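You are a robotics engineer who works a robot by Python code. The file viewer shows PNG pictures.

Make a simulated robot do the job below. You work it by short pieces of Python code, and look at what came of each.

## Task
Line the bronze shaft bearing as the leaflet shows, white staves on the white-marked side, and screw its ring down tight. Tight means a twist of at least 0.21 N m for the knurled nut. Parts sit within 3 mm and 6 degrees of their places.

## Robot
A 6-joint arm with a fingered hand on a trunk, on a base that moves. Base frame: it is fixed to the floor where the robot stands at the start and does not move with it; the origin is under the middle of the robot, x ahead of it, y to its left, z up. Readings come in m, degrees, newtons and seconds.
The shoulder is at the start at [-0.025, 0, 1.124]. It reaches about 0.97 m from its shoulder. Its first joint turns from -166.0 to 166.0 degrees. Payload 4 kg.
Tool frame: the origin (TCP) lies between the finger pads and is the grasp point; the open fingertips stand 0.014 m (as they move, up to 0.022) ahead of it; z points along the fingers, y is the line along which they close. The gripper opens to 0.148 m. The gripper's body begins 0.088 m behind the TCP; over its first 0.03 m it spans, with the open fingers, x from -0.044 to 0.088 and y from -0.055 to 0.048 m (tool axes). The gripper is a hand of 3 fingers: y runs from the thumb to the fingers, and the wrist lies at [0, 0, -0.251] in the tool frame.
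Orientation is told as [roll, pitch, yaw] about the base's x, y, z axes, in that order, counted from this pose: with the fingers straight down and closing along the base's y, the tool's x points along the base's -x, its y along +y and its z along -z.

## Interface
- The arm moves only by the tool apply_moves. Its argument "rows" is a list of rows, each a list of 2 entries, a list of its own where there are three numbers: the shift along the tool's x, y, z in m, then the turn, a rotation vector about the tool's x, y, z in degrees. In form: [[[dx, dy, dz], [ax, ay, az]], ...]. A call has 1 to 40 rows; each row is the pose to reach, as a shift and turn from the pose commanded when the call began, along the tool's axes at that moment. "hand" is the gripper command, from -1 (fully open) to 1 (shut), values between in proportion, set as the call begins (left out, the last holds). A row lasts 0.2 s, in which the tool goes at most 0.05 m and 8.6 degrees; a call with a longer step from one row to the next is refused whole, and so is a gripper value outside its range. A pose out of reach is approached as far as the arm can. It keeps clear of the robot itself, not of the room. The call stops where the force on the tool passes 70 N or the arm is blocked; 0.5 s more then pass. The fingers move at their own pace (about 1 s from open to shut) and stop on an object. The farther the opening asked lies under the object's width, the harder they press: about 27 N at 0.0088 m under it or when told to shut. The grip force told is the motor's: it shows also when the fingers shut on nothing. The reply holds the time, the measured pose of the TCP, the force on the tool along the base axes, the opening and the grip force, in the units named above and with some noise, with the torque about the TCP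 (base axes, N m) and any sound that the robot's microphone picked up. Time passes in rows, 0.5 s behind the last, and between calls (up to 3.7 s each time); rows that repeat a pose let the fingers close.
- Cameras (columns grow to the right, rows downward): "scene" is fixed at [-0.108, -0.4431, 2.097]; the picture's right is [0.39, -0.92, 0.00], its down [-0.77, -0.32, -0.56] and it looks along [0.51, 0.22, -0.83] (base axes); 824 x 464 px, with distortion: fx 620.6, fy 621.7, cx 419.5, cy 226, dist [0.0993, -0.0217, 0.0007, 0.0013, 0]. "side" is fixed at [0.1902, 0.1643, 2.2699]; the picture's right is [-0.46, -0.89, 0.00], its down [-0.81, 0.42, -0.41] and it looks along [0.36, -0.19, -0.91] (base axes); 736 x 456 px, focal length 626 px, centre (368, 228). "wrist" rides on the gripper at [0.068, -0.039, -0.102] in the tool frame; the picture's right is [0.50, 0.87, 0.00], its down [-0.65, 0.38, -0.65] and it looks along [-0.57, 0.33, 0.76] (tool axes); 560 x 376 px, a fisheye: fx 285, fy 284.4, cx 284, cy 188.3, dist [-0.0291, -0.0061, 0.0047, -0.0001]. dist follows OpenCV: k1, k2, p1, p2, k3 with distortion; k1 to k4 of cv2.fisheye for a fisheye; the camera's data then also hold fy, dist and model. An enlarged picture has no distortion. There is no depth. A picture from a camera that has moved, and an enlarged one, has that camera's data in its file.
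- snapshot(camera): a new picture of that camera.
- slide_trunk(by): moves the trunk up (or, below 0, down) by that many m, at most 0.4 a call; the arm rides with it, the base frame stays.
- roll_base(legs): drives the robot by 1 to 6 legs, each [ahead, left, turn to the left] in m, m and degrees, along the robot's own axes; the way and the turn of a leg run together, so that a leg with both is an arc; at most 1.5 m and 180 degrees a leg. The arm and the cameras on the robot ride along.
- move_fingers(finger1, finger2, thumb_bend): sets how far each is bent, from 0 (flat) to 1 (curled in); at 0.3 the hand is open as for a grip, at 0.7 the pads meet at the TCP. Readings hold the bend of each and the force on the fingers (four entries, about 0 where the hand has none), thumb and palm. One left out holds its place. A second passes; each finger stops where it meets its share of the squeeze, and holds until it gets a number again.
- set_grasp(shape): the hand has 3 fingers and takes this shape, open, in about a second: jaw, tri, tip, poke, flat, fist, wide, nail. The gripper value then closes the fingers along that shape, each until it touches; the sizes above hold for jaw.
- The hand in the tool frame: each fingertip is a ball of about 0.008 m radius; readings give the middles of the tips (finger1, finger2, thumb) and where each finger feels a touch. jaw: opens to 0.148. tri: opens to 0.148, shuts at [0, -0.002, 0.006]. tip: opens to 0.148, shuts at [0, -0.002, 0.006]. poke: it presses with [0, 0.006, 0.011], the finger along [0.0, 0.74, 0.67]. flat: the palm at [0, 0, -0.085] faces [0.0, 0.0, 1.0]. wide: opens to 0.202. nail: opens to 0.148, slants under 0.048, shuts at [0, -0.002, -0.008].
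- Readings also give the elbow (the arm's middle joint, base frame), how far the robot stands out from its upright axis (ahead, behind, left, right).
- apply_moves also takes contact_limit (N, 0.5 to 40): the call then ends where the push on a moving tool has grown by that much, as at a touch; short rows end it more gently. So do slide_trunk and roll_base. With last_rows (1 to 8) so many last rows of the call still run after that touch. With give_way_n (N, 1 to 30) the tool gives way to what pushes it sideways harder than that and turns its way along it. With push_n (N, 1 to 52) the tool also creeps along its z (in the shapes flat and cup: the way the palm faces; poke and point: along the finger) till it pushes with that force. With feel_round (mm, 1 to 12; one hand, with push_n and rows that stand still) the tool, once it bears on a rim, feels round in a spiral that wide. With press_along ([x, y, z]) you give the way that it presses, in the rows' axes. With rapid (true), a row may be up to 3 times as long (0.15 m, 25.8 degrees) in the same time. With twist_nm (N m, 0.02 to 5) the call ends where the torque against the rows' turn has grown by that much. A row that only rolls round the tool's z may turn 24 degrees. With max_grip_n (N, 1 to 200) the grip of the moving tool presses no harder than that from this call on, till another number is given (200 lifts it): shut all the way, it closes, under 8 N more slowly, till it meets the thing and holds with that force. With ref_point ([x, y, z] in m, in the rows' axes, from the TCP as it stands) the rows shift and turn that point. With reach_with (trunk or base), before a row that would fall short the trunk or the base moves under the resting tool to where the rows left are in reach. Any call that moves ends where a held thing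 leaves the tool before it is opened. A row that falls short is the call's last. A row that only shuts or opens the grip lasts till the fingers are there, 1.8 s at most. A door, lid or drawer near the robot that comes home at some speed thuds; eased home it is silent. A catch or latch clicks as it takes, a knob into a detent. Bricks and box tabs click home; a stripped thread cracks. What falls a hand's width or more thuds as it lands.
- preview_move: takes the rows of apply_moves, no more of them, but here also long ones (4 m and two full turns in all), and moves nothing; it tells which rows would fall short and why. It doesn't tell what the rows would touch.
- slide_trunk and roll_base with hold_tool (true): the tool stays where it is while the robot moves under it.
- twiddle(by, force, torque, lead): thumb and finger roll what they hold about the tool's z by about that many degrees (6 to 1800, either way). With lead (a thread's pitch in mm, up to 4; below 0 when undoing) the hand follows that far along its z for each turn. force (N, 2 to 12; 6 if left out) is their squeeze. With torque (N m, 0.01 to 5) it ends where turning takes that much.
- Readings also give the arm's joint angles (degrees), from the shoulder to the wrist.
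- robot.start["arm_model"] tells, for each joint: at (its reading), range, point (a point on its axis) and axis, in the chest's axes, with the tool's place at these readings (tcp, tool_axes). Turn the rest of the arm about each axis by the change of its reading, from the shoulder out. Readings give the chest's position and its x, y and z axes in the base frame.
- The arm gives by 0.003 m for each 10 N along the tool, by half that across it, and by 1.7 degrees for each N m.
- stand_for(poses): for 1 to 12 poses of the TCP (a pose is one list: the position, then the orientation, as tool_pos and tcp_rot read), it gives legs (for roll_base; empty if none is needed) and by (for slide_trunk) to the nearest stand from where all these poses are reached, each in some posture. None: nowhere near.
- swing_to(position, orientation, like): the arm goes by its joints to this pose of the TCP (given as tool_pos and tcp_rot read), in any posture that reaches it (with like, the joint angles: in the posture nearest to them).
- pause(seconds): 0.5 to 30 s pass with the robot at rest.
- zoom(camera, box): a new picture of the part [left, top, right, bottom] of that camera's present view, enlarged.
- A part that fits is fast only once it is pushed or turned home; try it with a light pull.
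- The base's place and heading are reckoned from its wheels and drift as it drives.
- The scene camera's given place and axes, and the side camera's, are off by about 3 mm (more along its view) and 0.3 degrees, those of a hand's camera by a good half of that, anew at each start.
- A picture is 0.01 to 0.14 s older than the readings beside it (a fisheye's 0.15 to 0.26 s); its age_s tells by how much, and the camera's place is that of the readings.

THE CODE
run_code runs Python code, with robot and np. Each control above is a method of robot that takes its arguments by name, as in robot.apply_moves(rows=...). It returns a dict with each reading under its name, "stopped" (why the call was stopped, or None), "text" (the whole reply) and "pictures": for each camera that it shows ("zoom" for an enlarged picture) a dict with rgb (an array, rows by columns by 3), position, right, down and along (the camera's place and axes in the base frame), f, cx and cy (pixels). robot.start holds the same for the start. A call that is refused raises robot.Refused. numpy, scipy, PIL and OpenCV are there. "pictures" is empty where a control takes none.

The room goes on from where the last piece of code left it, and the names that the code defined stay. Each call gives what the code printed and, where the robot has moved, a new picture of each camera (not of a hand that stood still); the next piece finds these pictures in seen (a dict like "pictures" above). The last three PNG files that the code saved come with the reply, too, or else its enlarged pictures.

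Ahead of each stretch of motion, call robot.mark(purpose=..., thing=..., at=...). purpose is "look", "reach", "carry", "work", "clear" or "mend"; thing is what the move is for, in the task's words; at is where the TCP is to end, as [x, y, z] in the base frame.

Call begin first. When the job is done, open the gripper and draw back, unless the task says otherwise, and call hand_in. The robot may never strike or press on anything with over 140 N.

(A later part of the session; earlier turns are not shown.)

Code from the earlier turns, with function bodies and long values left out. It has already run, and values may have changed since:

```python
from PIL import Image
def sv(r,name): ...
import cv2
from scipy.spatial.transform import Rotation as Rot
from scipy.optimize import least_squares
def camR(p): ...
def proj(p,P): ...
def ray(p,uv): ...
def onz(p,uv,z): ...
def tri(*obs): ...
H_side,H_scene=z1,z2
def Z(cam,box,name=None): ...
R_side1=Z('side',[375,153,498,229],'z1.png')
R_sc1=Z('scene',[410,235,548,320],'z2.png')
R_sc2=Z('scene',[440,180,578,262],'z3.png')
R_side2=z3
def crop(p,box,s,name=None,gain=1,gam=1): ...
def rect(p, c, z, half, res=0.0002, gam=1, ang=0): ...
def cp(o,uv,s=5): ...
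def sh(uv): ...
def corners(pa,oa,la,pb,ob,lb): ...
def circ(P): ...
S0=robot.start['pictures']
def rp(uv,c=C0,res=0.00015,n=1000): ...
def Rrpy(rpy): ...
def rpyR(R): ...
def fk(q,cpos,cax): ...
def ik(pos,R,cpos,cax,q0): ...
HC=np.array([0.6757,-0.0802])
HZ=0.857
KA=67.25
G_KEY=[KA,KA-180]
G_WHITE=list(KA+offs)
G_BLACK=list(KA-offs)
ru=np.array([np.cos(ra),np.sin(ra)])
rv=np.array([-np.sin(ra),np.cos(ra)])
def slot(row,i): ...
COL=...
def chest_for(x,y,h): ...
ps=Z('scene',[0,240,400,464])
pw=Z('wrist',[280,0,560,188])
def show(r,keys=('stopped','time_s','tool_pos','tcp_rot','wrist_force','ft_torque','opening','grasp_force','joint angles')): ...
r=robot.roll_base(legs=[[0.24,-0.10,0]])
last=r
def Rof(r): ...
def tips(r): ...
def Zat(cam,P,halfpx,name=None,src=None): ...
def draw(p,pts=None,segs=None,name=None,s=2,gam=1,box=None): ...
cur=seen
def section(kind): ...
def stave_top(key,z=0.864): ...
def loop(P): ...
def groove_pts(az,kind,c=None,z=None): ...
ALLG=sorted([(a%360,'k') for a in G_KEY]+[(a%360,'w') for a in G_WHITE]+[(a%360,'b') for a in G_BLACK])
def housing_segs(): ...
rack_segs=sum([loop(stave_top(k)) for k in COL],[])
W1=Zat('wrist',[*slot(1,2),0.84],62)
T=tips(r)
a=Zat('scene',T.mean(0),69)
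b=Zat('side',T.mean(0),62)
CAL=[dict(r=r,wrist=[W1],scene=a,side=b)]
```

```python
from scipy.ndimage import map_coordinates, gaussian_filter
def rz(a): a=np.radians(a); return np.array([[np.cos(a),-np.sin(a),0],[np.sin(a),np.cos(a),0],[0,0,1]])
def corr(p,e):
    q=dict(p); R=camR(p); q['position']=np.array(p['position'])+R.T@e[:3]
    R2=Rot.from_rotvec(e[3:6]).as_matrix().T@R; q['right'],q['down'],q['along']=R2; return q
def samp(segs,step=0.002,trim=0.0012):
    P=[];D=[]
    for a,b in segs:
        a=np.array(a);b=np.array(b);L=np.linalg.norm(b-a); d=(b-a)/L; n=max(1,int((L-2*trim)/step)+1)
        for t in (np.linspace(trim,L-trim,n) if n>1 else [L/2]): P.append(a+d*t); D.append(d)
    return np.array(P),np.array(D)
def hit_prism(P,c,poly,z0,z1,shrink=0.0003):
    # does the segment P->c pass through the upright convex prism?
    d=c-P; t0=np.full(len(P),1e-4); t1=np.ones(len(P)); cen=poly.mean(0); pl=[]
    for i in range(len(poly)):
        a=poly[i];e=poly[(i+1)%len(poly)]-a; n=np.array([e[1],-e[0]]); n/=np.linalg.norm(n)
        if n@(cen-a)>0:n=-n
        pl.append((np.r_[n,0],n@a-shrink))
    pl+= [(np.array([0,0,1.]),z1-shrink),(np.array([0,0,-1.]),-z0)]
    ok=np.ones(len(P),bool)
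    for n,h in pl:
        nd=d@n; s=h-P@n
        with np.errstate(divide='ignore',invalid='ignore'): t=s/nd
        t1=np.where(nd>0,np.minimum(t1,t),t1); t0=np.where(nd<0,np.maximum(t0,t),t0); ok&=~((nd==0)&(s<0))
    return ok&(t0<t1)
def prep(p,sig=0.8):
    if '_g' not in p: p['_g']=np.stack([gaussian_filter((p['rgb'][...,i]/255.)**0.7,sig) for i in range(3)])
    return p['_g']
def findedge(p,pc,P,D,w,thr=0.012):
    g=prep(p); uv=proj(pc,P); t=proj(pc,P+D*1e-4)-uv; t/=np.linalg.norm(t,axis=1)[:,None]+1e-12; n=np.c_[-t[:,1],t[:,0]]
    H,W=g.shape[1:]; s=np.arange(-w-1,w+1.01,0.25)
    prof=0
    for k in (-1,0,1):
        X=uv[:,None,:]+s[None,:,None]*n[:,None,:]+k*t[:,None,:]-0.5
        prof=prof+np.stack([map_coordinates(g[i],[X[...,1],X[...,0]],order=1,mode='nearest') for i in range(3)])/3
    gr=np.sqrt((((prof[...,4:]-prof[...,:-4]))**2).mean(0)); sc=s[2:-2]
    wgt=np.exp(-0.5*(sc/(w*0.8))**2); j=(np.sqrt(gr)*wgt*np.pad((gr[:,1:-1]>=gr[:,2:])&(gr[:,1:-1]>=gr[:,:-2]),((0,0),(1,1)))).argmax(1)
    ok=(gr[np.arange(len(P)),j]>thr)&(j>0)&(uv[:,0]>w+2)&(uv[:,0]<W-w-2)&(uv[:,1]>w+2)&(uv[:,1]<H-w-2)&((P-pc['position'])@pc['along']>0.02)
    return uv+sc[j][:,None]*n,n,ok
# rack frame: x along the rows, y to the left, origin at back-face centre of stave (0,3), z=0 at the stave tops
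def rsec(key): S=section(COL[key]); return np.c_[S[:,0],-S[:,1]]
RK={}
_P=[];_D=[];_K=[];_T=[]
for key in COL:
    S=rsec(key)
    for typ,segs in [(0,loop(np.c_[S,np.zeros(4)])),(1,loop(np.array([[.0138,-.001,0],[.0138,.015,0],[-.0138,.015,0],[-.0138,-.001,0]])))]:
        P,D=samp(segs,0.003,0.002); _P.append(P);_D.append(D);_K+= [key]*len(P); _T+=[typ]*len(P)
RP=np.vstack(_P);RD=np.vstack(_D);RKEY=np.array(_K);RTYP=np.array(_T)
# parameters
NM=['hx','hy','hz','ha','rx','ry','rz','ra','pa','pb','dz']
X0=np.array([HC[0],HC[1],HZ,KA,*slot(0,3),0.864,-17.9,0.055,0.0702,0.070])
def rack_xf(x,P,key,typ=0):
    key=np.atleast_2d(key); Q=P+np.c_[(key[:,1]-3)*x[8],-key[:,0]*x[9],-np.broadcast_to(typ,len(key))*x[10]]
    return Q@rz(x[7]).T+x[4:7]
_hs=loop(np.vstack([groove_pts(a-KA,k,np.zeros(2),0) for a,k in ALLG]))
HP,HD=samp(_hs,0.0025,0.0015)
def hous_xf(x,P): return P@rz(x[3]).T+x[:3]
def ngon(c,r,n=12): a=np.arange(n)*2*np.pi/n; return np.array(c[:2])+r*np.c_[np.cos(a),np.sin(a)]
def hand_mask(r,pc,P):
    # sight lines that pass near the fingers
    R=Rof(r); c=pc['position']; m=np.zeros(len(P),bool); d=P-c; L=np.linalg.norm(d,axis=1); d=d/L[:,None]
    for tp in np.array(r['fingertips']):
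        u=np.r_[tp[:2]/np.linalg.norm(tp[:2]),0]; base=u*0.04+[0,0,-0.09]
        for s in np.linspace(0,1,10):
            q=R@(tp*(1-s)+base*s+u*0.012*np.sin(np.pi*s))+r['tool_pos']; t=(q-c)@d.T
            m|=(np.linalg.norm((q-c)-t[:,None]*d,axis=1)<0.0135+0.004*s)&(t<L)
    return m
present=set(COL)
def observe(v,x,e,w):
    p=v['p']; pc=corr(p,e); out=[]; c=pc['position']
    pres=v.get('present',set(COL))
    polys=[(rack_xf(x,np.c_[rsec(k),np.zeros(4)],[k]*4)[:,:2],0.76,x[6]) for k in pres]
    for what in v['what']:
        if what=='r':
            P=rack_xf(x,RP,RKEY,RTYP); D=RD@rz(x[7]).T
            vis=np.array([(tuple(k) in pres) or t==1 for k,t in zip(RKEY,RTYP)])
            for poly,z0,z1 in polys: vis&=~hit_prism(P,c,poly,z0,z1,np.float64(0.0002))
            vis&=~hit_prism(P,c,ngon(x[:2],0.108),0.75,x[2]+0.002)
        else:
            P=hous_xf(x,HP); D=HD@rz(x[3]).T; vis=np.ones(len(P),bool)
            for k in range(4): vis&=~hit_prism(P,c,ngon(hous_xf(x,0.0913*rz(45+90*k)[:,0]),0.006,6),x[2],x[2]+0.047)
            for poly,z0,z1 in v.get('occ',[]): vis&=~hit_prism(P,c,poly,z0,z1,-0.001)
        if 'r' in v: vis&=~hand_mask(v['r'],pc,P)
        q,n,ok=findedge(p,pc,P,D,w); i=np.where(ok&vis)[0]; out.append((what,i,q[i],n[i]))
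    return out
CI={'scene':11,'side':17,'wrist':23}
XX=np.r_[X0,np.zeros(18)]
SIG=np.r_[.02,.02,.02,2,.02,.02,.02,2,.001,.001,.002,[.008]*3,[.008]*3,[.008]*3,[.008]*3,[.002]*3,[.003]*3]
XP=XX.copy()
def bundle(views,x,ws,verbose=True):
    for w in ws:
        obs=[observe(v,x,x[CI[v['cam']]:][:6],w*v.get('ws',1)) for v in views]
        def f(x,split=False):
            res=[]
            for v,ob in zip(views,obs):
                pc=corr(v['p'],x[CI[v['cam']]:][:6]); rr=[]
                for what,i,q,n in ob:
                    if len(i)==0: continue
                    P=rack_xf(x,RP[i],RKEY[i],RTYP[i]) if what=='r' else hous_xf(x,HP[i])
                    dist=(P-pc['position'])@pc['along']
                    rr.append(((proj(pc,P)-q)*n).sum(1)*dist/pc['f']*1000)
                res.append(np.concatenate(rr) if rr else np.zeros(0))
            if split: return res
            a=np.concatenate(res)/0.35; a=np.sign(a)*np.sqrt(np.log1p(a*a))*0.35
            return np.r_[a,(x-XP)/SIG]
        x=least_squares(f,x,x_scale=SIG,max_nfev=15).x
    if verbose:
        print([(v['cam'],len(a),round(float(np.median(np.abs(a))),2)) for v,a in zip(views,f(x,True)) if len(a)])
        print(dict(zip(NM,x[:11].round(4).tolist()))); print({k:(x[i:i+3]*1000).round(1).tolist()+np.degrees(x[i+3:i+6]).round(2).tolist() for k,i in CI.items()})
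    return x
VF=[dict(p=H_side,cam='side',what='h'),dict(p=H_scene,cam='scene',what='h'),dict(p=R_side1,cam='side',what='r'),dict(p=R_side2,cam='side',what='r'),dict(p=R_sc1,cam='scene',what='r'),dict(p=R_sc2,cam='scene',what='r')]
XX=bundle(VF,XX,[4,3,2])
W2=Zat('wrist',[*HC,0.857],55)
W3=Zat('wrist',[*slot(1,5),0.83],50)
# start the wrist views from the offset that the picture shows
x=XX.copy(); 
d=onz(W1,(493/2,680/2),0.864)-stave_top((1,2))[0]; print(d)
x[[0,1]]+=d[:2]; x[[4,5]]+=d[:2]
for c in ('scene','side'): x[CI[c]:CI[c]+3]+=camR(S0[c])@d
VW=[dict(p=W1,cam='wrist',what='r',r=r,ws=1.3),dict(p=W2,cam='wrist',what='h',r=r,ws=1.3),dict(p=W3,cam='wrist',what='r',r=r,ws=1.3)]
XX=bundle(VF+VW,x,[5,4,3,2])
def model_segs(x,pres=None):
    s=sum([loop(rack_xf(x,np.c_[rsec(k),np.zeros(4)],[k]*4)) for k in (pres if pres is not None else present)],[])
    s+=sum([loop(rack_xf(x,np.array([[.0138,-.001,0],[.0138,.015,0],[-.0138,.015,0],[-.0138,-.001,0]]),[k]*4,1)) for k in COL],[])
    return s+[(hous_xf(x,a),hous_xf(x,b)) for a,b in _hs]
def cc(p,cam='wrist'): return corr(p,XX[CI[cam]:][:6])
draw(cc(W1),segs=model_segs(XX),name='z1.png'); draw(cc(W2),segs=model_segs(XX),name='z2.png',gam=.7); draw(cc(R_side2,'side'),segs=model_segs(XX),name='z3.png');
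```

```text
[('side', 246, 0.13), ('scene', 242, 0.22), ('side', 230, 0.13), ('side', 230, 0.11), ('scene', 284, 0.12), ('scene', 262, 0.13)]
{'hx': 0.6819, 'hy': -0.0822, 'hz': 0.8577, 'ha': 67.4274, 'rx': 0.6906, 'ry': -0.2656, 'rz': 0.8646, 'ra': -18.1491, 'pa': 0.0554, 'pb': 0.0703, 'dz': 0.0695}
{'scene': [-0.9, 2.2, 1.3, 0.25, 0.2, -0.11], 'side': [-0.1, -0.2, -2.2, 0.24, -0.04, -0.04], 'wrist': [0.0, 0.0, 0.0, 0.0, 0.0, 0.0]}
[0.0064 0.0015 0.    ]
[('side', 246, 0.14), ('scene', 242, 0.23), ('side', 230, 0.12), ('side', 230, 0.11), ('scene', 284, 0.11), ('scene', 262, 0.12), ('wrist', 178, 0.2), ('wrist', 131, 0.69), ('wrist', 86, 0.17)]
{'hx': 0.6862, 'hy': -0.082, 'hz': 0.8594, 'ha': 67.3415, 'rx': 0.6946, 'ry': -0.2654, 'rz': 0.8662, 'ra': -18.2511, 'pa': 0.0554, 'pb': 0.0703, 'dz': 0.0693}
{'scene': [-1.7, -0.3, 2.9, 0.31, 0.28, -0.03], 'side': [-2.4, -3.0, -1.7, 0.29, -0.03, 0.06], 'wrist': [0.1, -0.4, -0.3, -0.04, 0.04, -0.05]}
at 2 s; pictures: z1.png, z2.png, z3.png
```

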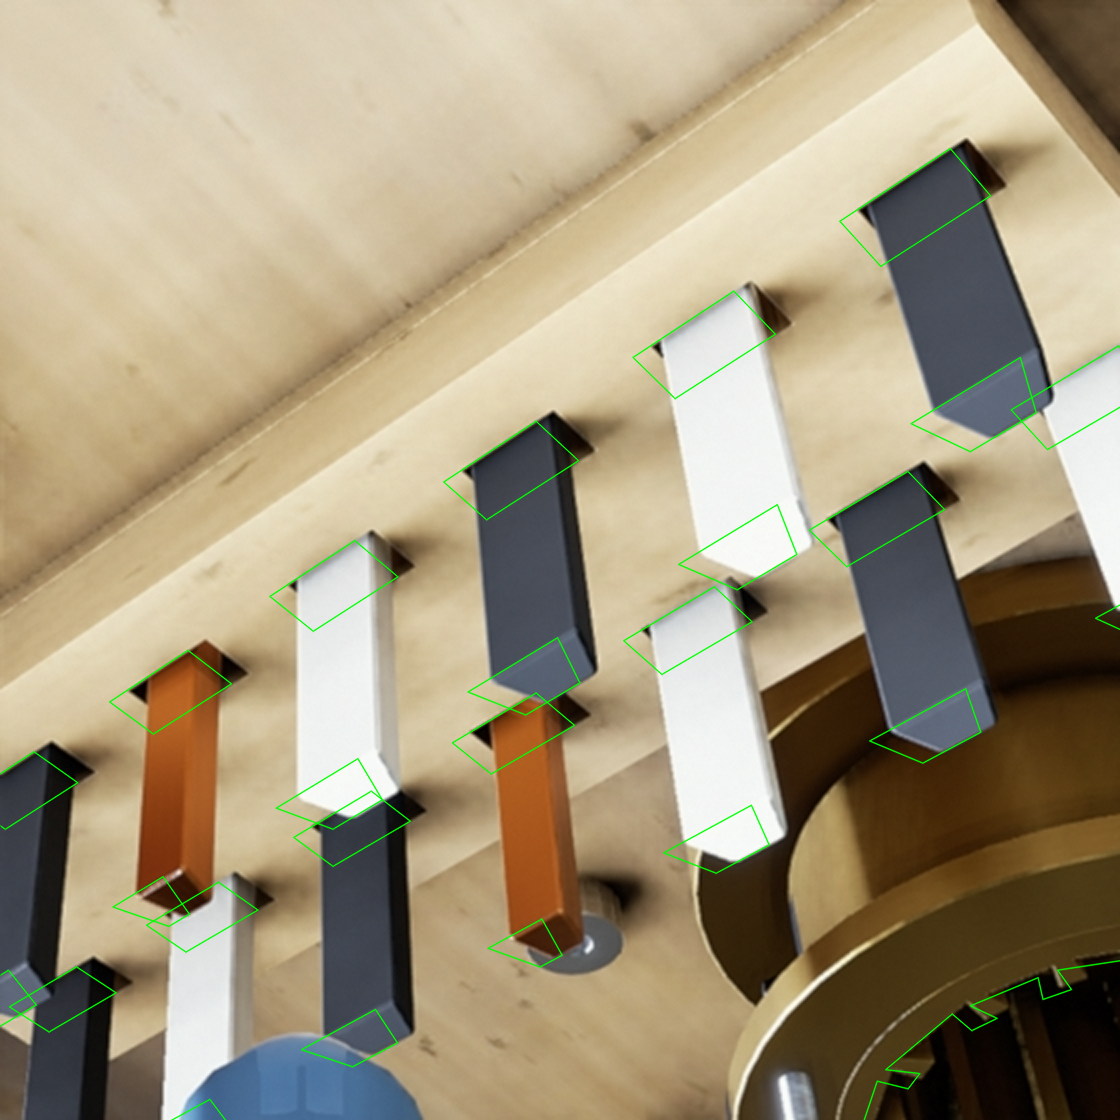

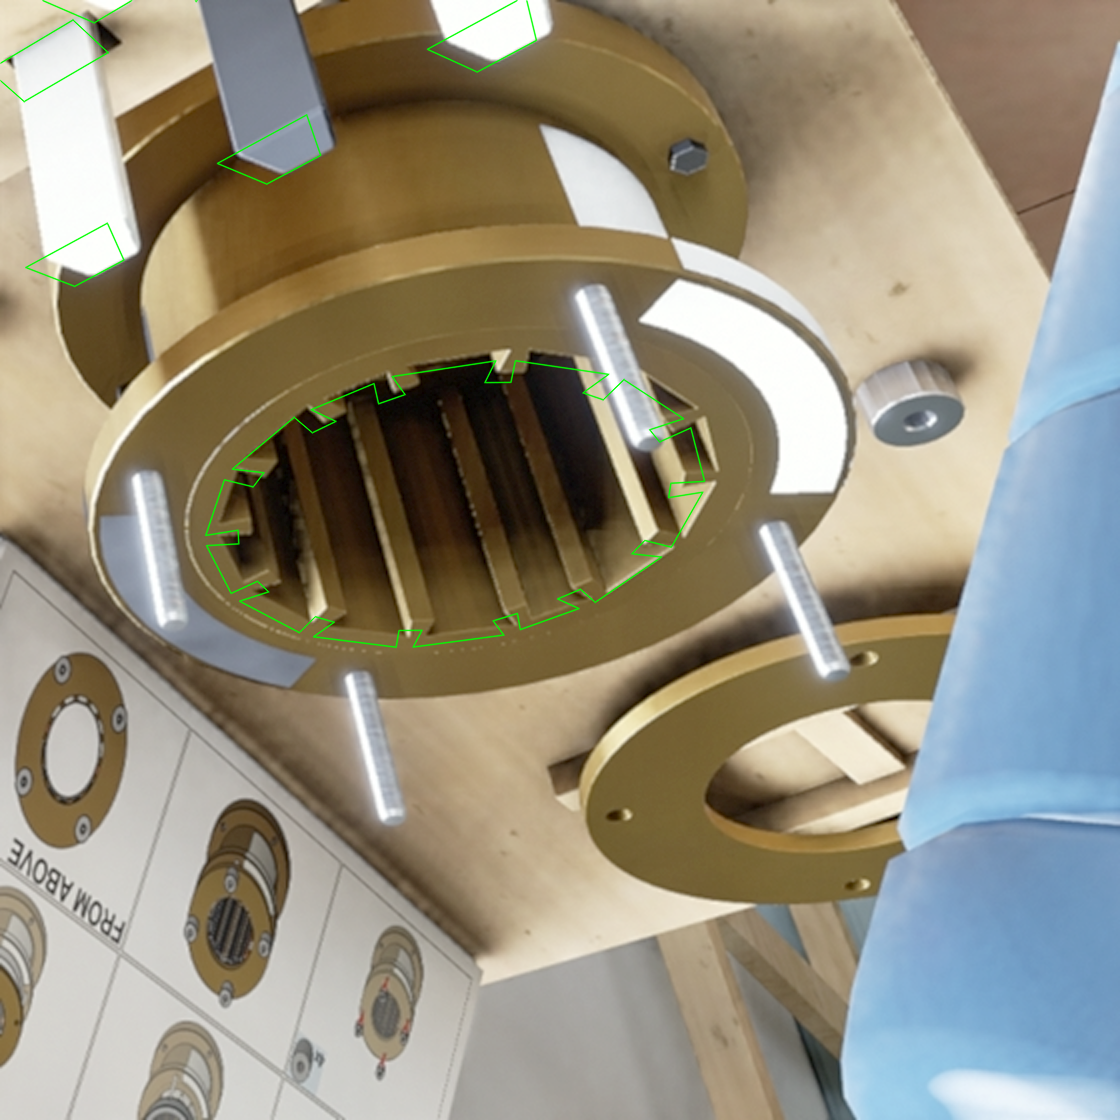

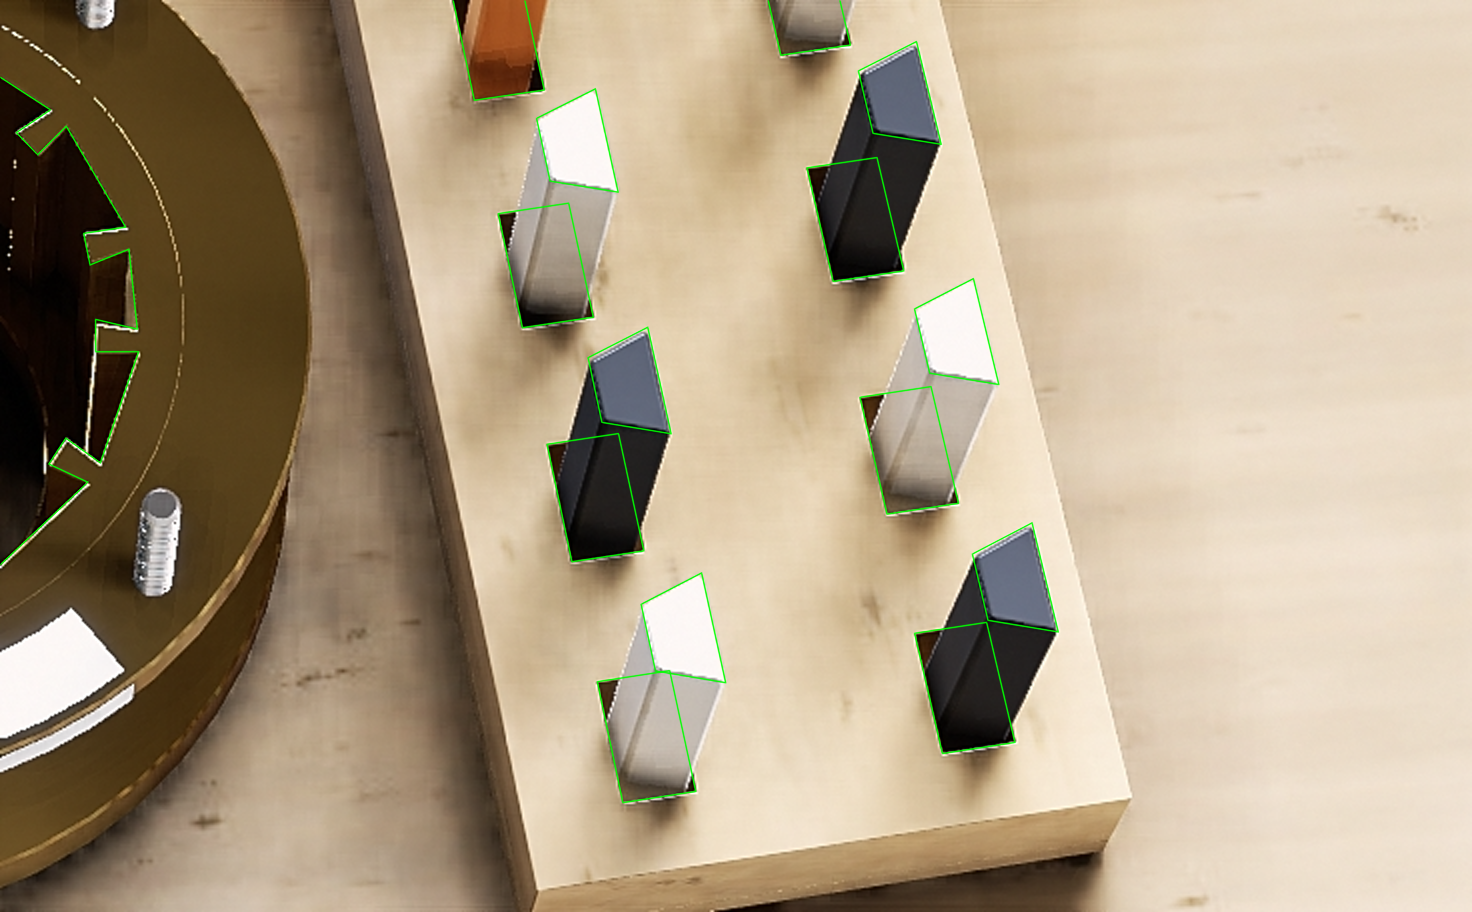

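```python
XX=bundle(VF,XP.copy(),[4,3,2])
XX=bundle(VF+VW,XX,[5,4,3,2])
draw(cc(W1),segs=model_segs(XX),name='z1.png'); draw(cc(W2),segs=model_segs(XX),name='z2.png',gam=.7);
```

```text
[('side', 246, 0.13), ('scene', 242, 0.22), ('side', 230, 0.13), ('side', 230, 0.11), ('scene', 284, 0.12), ('scene', 262, 0.13)]
{'hx': 0.6819, 'hy': -0.0822, 'hz': 0.8577, 'ha': 67.4274, 'rx': 0.6906, 'ry': -0.2656, 'rz': 0.8646, 'ra': -18.1491, 'pa': 0.0554, 'pb': 0.0703, 'dz': 0.0695}
{'scene': [-0.9, 2.2, 1.3, 0.25, 0.2, -0.11], 'side': [-0.1, -0.2, -2.2, 0.24, -0.04, -0.04], 'wrist': [0.0, 0.0, 0.0, 0.0, 0.0, 0.0]}
[('side', 245, 0.15), ('scene', 241, 0.2), ('side', 230, 0.12), ('side', 230, 0.12), ('scene', 282, 0.11), ('scene', 260, 0.12), ('wrist', 315, 0.17), ('wrist', 231, 0.23), ('wrist', 177, 0.13)]
{'hx': 0.6846, 'hy': -0.0798, 'hz': 0.8573, 'ha': 67.4792, 'rx': 0.6931, 'ry': -0.2632, 'rz': 0.8646, 'ra': -18.1432, 'pa': 0.0554, 'pb': 0.0703, 'dz': 0.0697}
{'scene': [-3.0, -0.1, 3.4, 0.25, 0.23, -0.13], 'side': [-2.8, -2.0, -2.4, 0.22, -0.07, -0.04], 'wrist': [-0.1, -0.4, -0.3, -0.15, -0.11, -0.13]}
at 2 s; pictures: z1.png, z2.png
```

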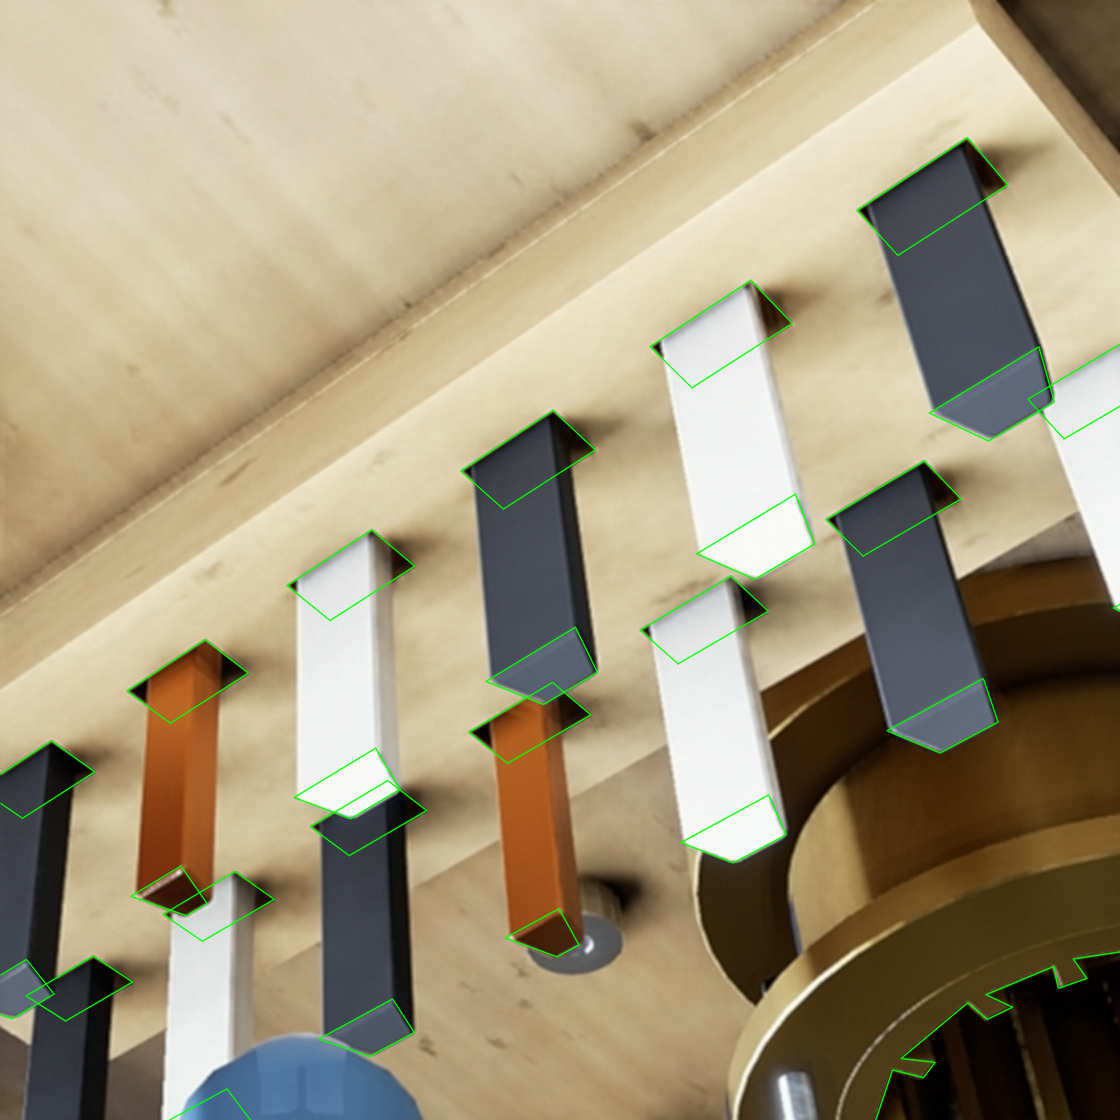

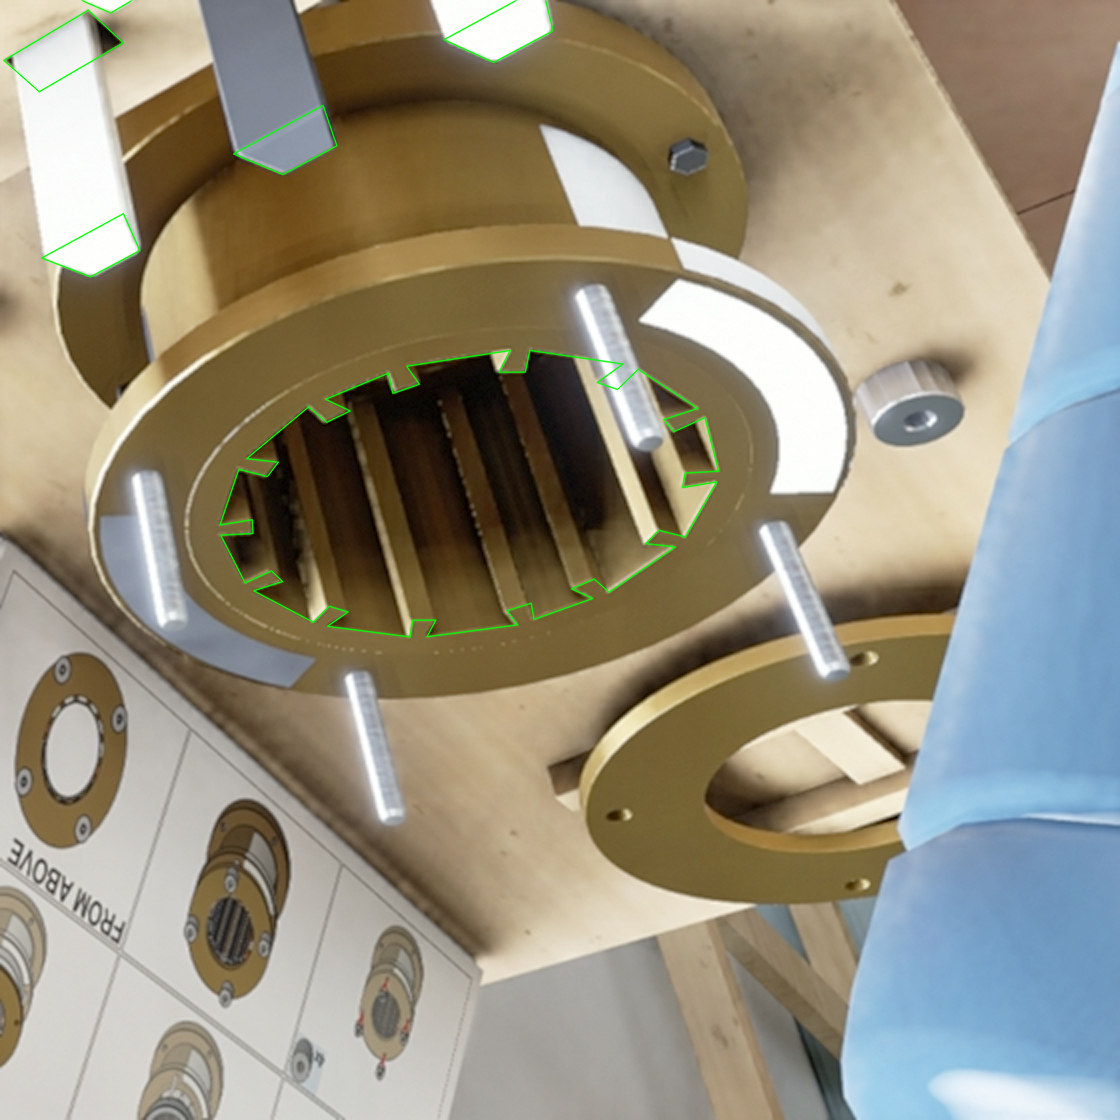

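```python
def wrap(a): return (a+180)%360-180
def hv(op): return float(np.clip(1-2*op/0.148,-1,1))
def torows(r,poses):
    R=Rof(r); p=np.array(r['tool_pos']); rows=[]
    for P,Rr in poses:
        rows.append([(R.T@(P-p)).tolist(),np.degrees(Rot.from_matrix(R.T@Rr).as_rotvec()).tolist()])
    return rows
def plan(r,wps,dyaw=0,yr=(0,1),tilt=(0,0),v=0.042,w=8.0,blend=0.03,slow_in=None,slow_out=None,ease=True):
    # rounded polyline through wps; yaw turns by dyaw between the fractions yr of its length
    pts=[np.array(r['tool_pos'],float)]+[np.array(a,float) for a in wps]; dense=[pts[0]]
    for i in range(1,len(pts)-1):
        a,b,c=pts[i-1:i+2]; bl=blend[i-1] if np.ndim(blend) else blend
        l1=np.linalg.norm(b-a); l2=np.linalg.norm(c-b); k1=min(bl,l1*(0.95 if i==1 else 0.5)); k2=min(bl,l2*(0.95 if i==len(pts)-2 else .5))
        s=b+(a-b)/max(l1,1e-9)*k1; e=b+(c-b)/max(l2,1e-9)*k2
        dense+=[(1-t)**2*s+2*t*(1-t)*b+t*t*e for t in np.linspace(0,1,15)]
    dense=np.array(dense+[pts[-1]]); L=np.r_[0,np.cumsum(np.linalg.norm(np.diff(dense,axis=0),axis=1)+1e-9)]
    u=np.linspace(0,1,2001); P=np.c_[[np.interp(u*L[-1],L,dense[:,k]) for k in range(3)]].T
    f=np.clip((u-yr[0])/(yr[1]-yr[0]),0,1); f=f*f*(3-2*f); Y=dyaw*f
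    ds=L[-1]/2000; vv=np.full(2000,v); sm=(u[1:]+u[:-1])/2*L[-1]
    if ease:
        vv=np.minimum(vv,(slow_out or 0.012)+0.6*sm); vv=np.minimum(vv,(slow_in or 0.006)+0.45*(L[-1]-sm))
    T=np.r_[0,np.cumsum(np.maximum(ds/vv,np.abs(np.diff(Y))/w))]; n=max(1,int(np.ceil(T[-1]-1e-6)))
    uu=np.interp(np.arange(1,n+1)/n*T[-1],T,u); r0=np.array(r['tcp_rot'],float); Rs=Rof(r)
    tl0=Rot.from_matrix(Rs@Rrpy([0,0,r0[2]]).T).as_rotvec(); tl1=np.radians([tilt[0],tilt[1],0])
    out=[]
    for a in uu:
        g=np.interp(a,u,f); tl=tl0*(1-g)+tl1*g
        out.append((np.array([np.interp(a,u,P[:,k]) for k in range(3)]),Rot.from_rotvec(tl).as_matrix()@Rrpy([0,0,r0[2]+np.interp(a,u,Y)])))
    return out
def run(poses,**kw):
    global last,cur
    last=robot.apply_moves(rows=torows(last,poses),**kw)
    if last['pictures']: cur={**cur,**last['pictures']}
    return last
def go(wps,dyaw=0,hand=None,kw={},**pk):
    poses=plan(last,wps,dyaw,**pk); k=dict(kw)
    if hand is not None: k['hand']=hand
    assert len(poses)<=40,len(poses)
    return run(poses,**k)
def rack_pt(key,out=0,z=0): return rack_xf(XX,np.array([[0,-out,z]]),[key])[0]
key=(1,4)
tgt=rack_pt(key,-0.0058,0.045); print(tgt)
robot.mark(purpose='reach',thing='first brown key stave',at=rack_pt(key,-0.0058,0.0).tolist())
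r=go([tgt+[0,0,0.06],tgt],dyaw=wrap(XX[7]-last['tcp_rot'][2]),hand=hv(0.036),blend=0.06); print(r['text'])
```

```text
[ 0.7257 -0.3418  0.9096]
time_s: 5.4
tool_pos: [0.7261, -0.3425, 0.9111]
tcp_rot: [-0.1, 0.1, -18.0]
wrist_force: [0.5, -0.3, -0.2]
ft_torque: [-0.02, -0.03, -0.03]
opening: 0.0365
grasp_force: 0.0
shape: jaw
bend: [0.61, 0.61, 0.6]
finger forces: [0.0, 0.0, 0.0, 0.0, 0.1, 0.0]
fingertips: [[0.0218, 0.0128, 0.007], [-0.0223, 0.0142, 0.0057], [-0.001, -0.0266, 0.0063]]
joint angles: [25.1, 36.3, 0.0, 90.2, 4.3, 46.7, -100.2]
elbow: [0.4807, -0.2083, 1.3706]
joints allow a turn about the tool's z of: [270.0, -70.0]
trunk travel left (down, up): [-0.274, 0.043]
robot x, y, heading: [0.2405, -0.1038, -0.4]
stands out: [0.552, 0.279, 0.35, 0.303]
chest position: [0.1874, -0.1045, 1.1274]
chest axes: [[0.991, -0.0062, -0.1335], [0.0062, 1.0, 0.0001], [0.1335, -0.0009, 0.9911]]
at 5 s; pictures: scene, wrist, side
```

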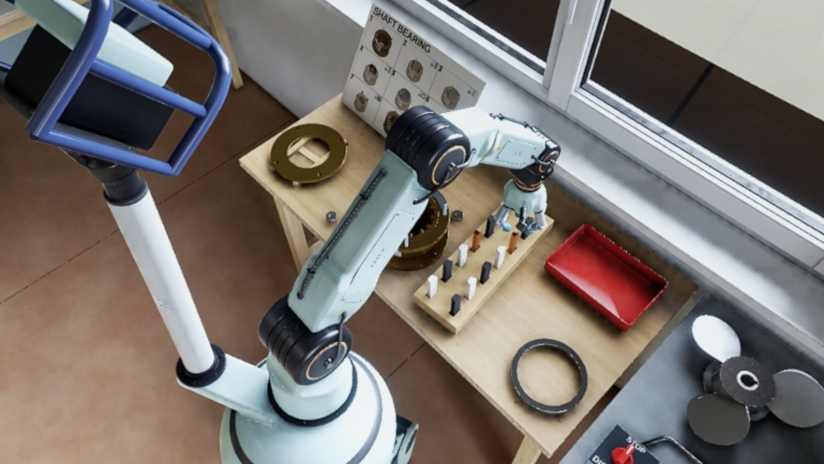

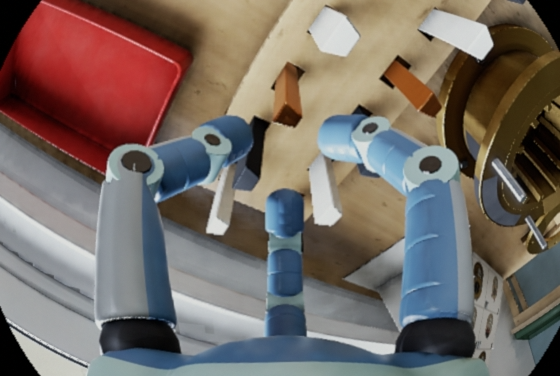

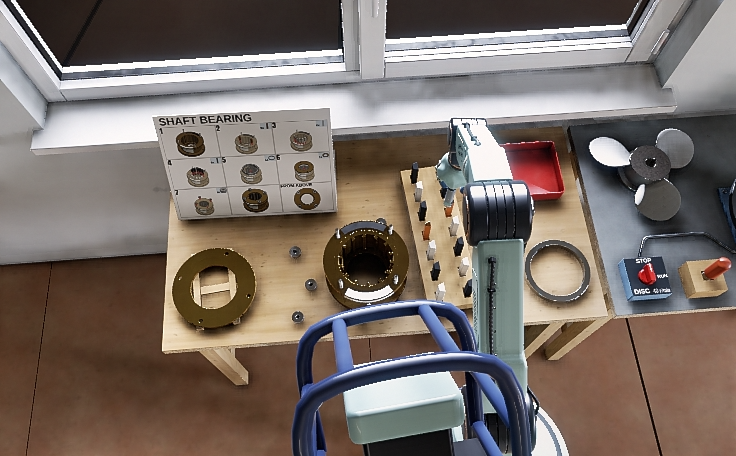

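```python
r=last
Wa=Z('wrist',[200,0,400,200]); Wb=Z('wrist',[340,0,560,220])
VW2=[dict(p=Wa,cam='wrist',what='r',r=r,ws=2),dict(p=Wb,cam='wrist',what='rh',r=r,ws=2)]
XX=bundle(VF+VW+VW2,XX,[6,4,3,2])
draw(cc(Wa),pts=tips(r),segs=model_segs(XX),name='z1.png')
a=Zat('scene',tips(r).mean(0)+[0,0,0.02],45); draw(cc(a,'scene'),pts=tips(r),name='z2.png',s=1.5)
Wc=Z('wrist',[90,60,480,340]); draw(cc(Wc),pts=tips(r),name='z3.png')
hov=dict(r=r,scene=a,Wa=Wa,Wc=Wc,w=cur['wrist'])
```

```text
[('side', 246, 0.18), ('scene', 242, 0.21), ('side', 230, 0.13), ('side', 230, 0.12), ('scene', 282, 0.11), ('scene', 260, 0.15), ('wrist', 324, 0.18), ('wrist', 196, 0.23), ('wrist', 177, 0.18), ('wrist', 125, 0.14), ('wrist', 460, 0.36)]
{'hx': 0.6805, 'hy': -0.0766, 'hz': 0.8577, 'ha': 67.4414, 'rx': 0.6887, 'ry': -0.2599, 'rz': 0.8653, 'ra': -18.1614, 'pa': 0.0552, 'pb': 0.0702, 'dz': 0.0695}
{'scene': [-5.3, 0.4, 3.7, 0.21, 0.14, -0.08], 'side': [-4.9, 1.5, -2.6, 0.17, -0.02, -0.03], 'wrist': [3.5, -0.3, -0.4, -0.05, 0.04, -0.1]}
at 5 s; pictures: z1.png, z2.png, z3.png
```

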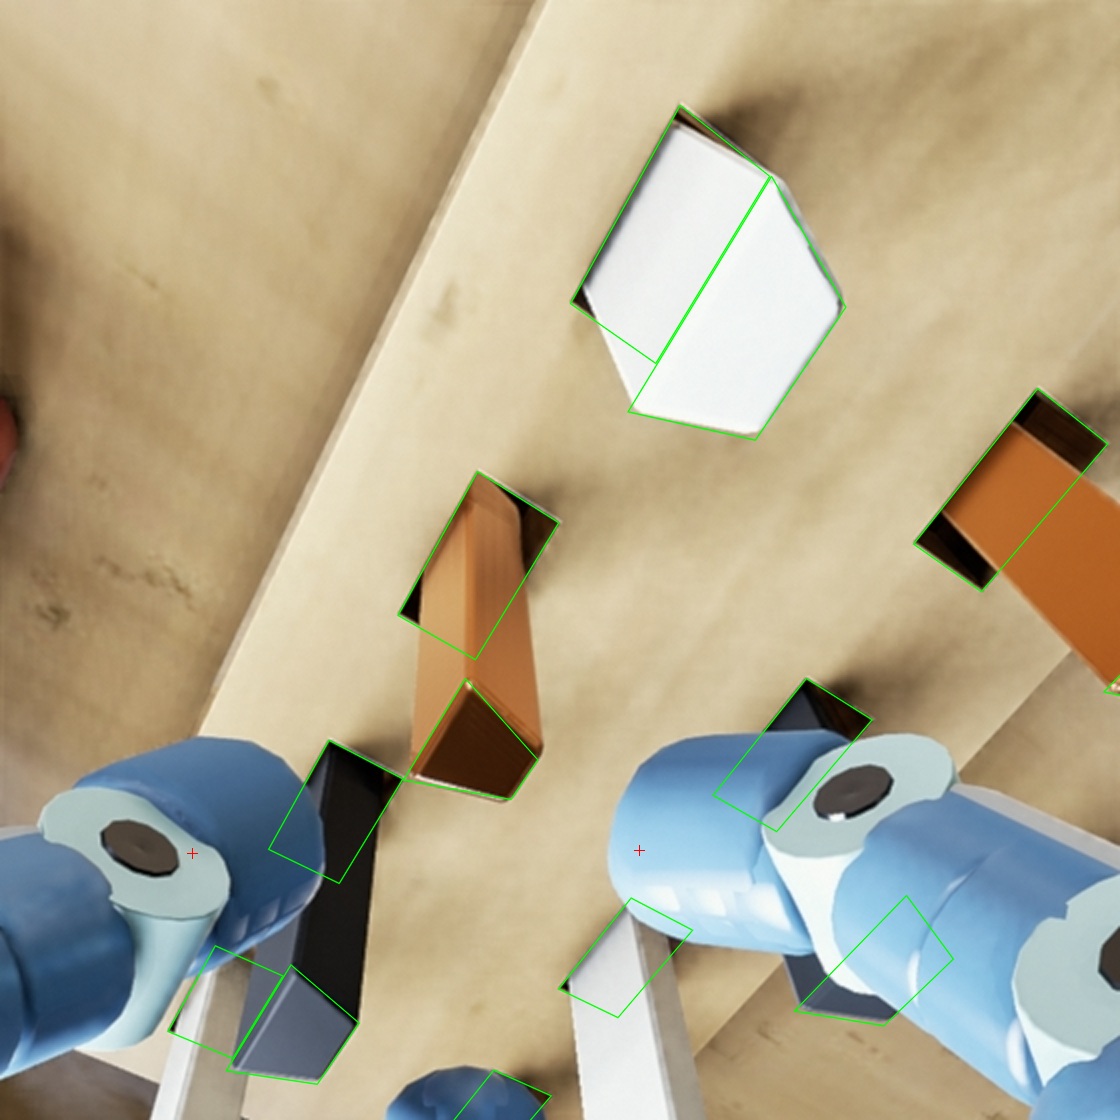

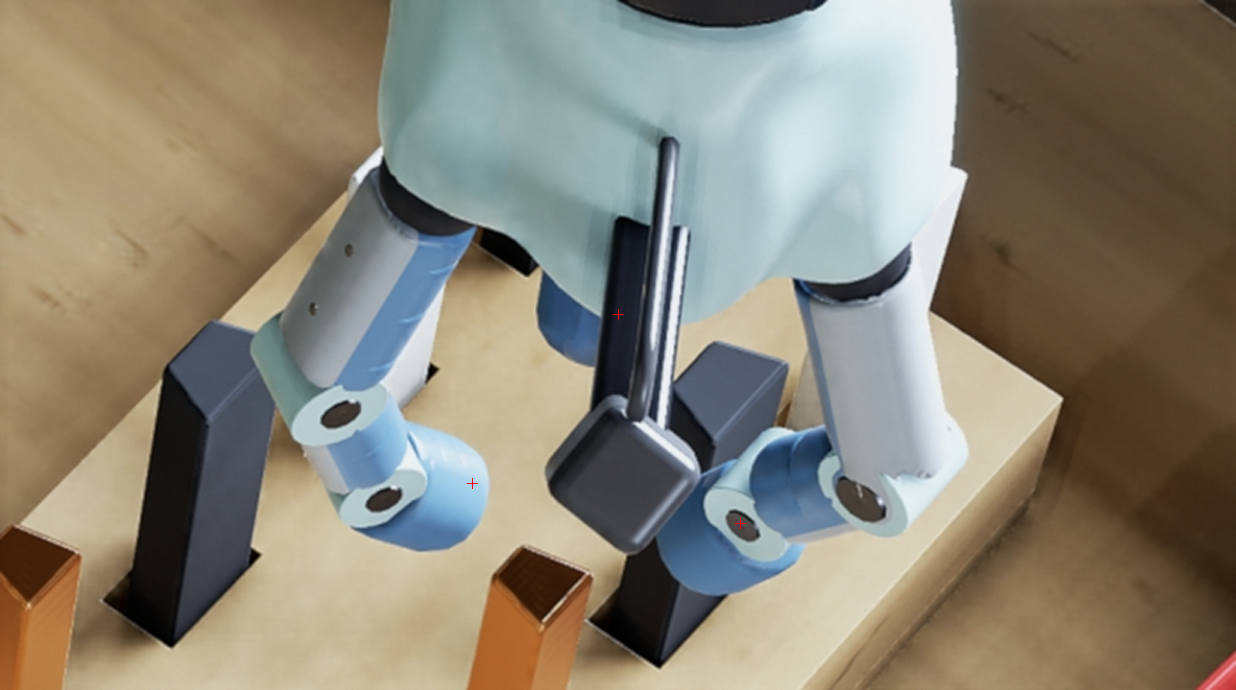

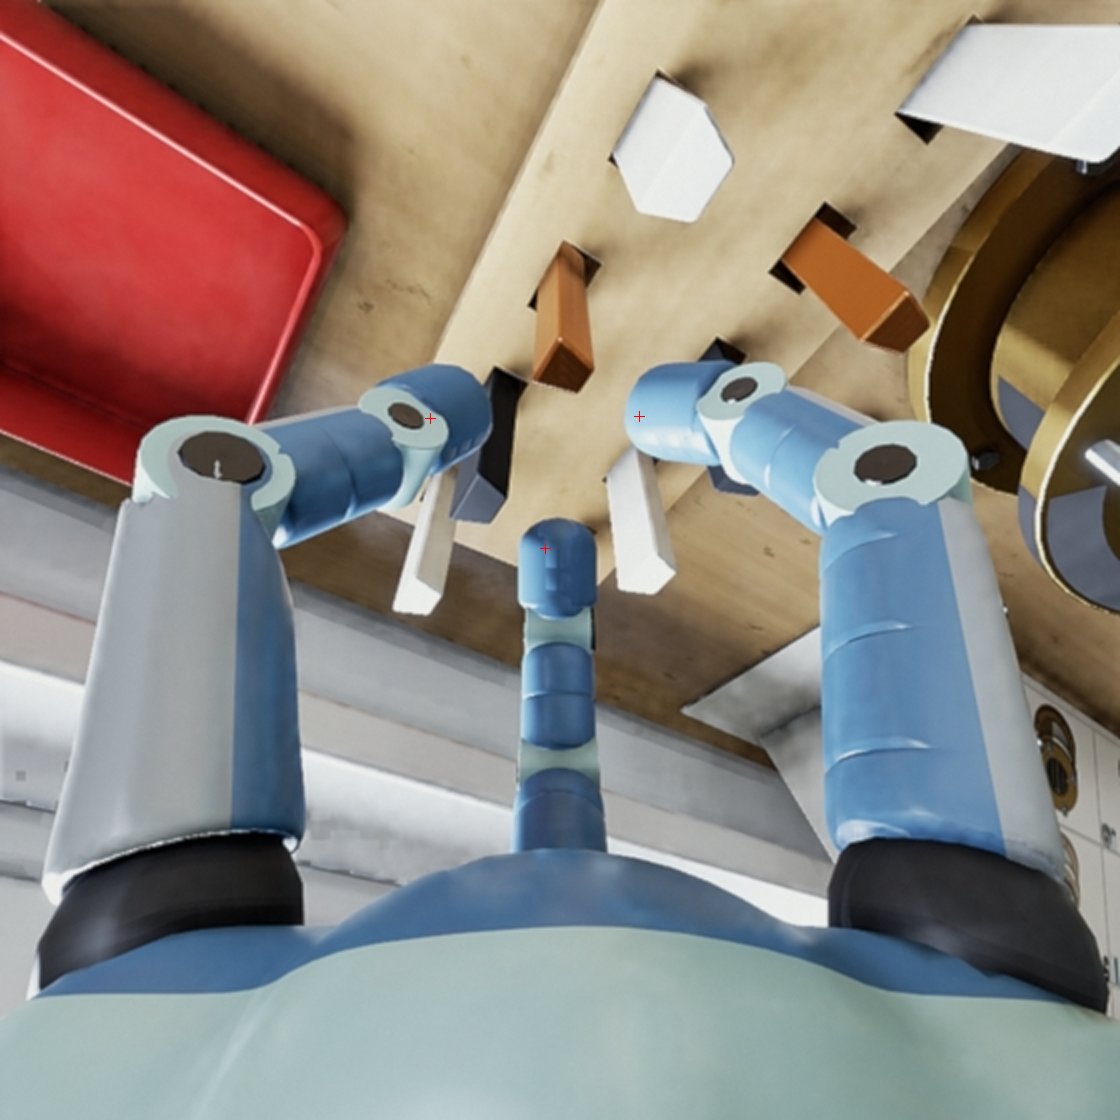

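```python
def intool(p,r):
    R=Rof(r); return R.T@(p['position']-r['tool_pos']), camR(p)@R
print(intool(W1,CAL[0]['r'])); print(intool(Wa,r)); print(intool(cur['wrist'],r)); print(Wa['age_s'],cur['wrist']['age_s'],Wc['f'],Wc['cx'],Wc['cy'])
s=robot.snapshot(camera='wrist'); print(s['text'][:200]); print(intool(s['pictures']['wrist'],r))
XX=bundle(VF+VW2[:1],XX*np.r_[np.ones(23),np.zeros(6)]+0,[10,6,4,3,2])
draw(cc(Wa),pts=tips(r),segs=model_segs(XX),name='z1.png');draw(cc(Wb),segs=model_segs(XX),name='z2.png');
```

```text
(array([ 0.0677, -0.0386, -0.1023]), array([[ 0.4996,  0.8662,  0.0005],
       [-0.6557,  0.3785, -0.6533],
       [-0.5661,  0.3261,  0.7571]]))
(array([ 0.0676, -0.0387, -0.1024]), array([[ 0.4995,  0.8663,  0.002 ],
       [-0.6542,  0.3788, -0.6546],
       [-0.5678,  0.3257,  0.756 ]]))
(array([ 0.32  , -0.3071, -0.3177]), array([[ 0.7394,  0.6733,  0.0006],
       [-0.5084,  0.5588, -0.6552],
       [-0.4415,  0.4841,  0.7555]]))
0.222 0.222 288.0 277.6 258.6
taken
(array([ 0.0676, -0.0387, -0.1024]), array([[ 0.4995,  0.8663,  0.002 ],
       [-0.6542,  0.3788, -0.6546],
       [-0.5678,  0.3257,  0.756 ]]))
[('side', 246, 0.15), ('scene', 239, 0.25), ('side', 230, 0.12), ('side', 230, 0.12), ('scene', 284, 0.12), ('scene', 262, 0.13), ('wrist', 121, 0.14)]
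{'hx': 0.6811, 'hy': -0.0799, 'hz': 0.8575, 'ha': 67.4892, 'rx': 0.6899, 'ry': -0.2634, 'rz': 0.8643, 'ra': -18.1266, 'pa': 0.0554, 'pb': 0.0704, 'dz': 0.0696}
{'scene': [-2.6, 1.7, -0.4, 0.22, 0.16, -0.13], 'side': [-1.7, 0.2, -4.2, 0.2, -0.05, -0.06], 'wrist': [-0.3, -0.1, 0.2, 0.0, -0.01, -0.02]}
at 5 s; pictures: z1.png, z2.png
```

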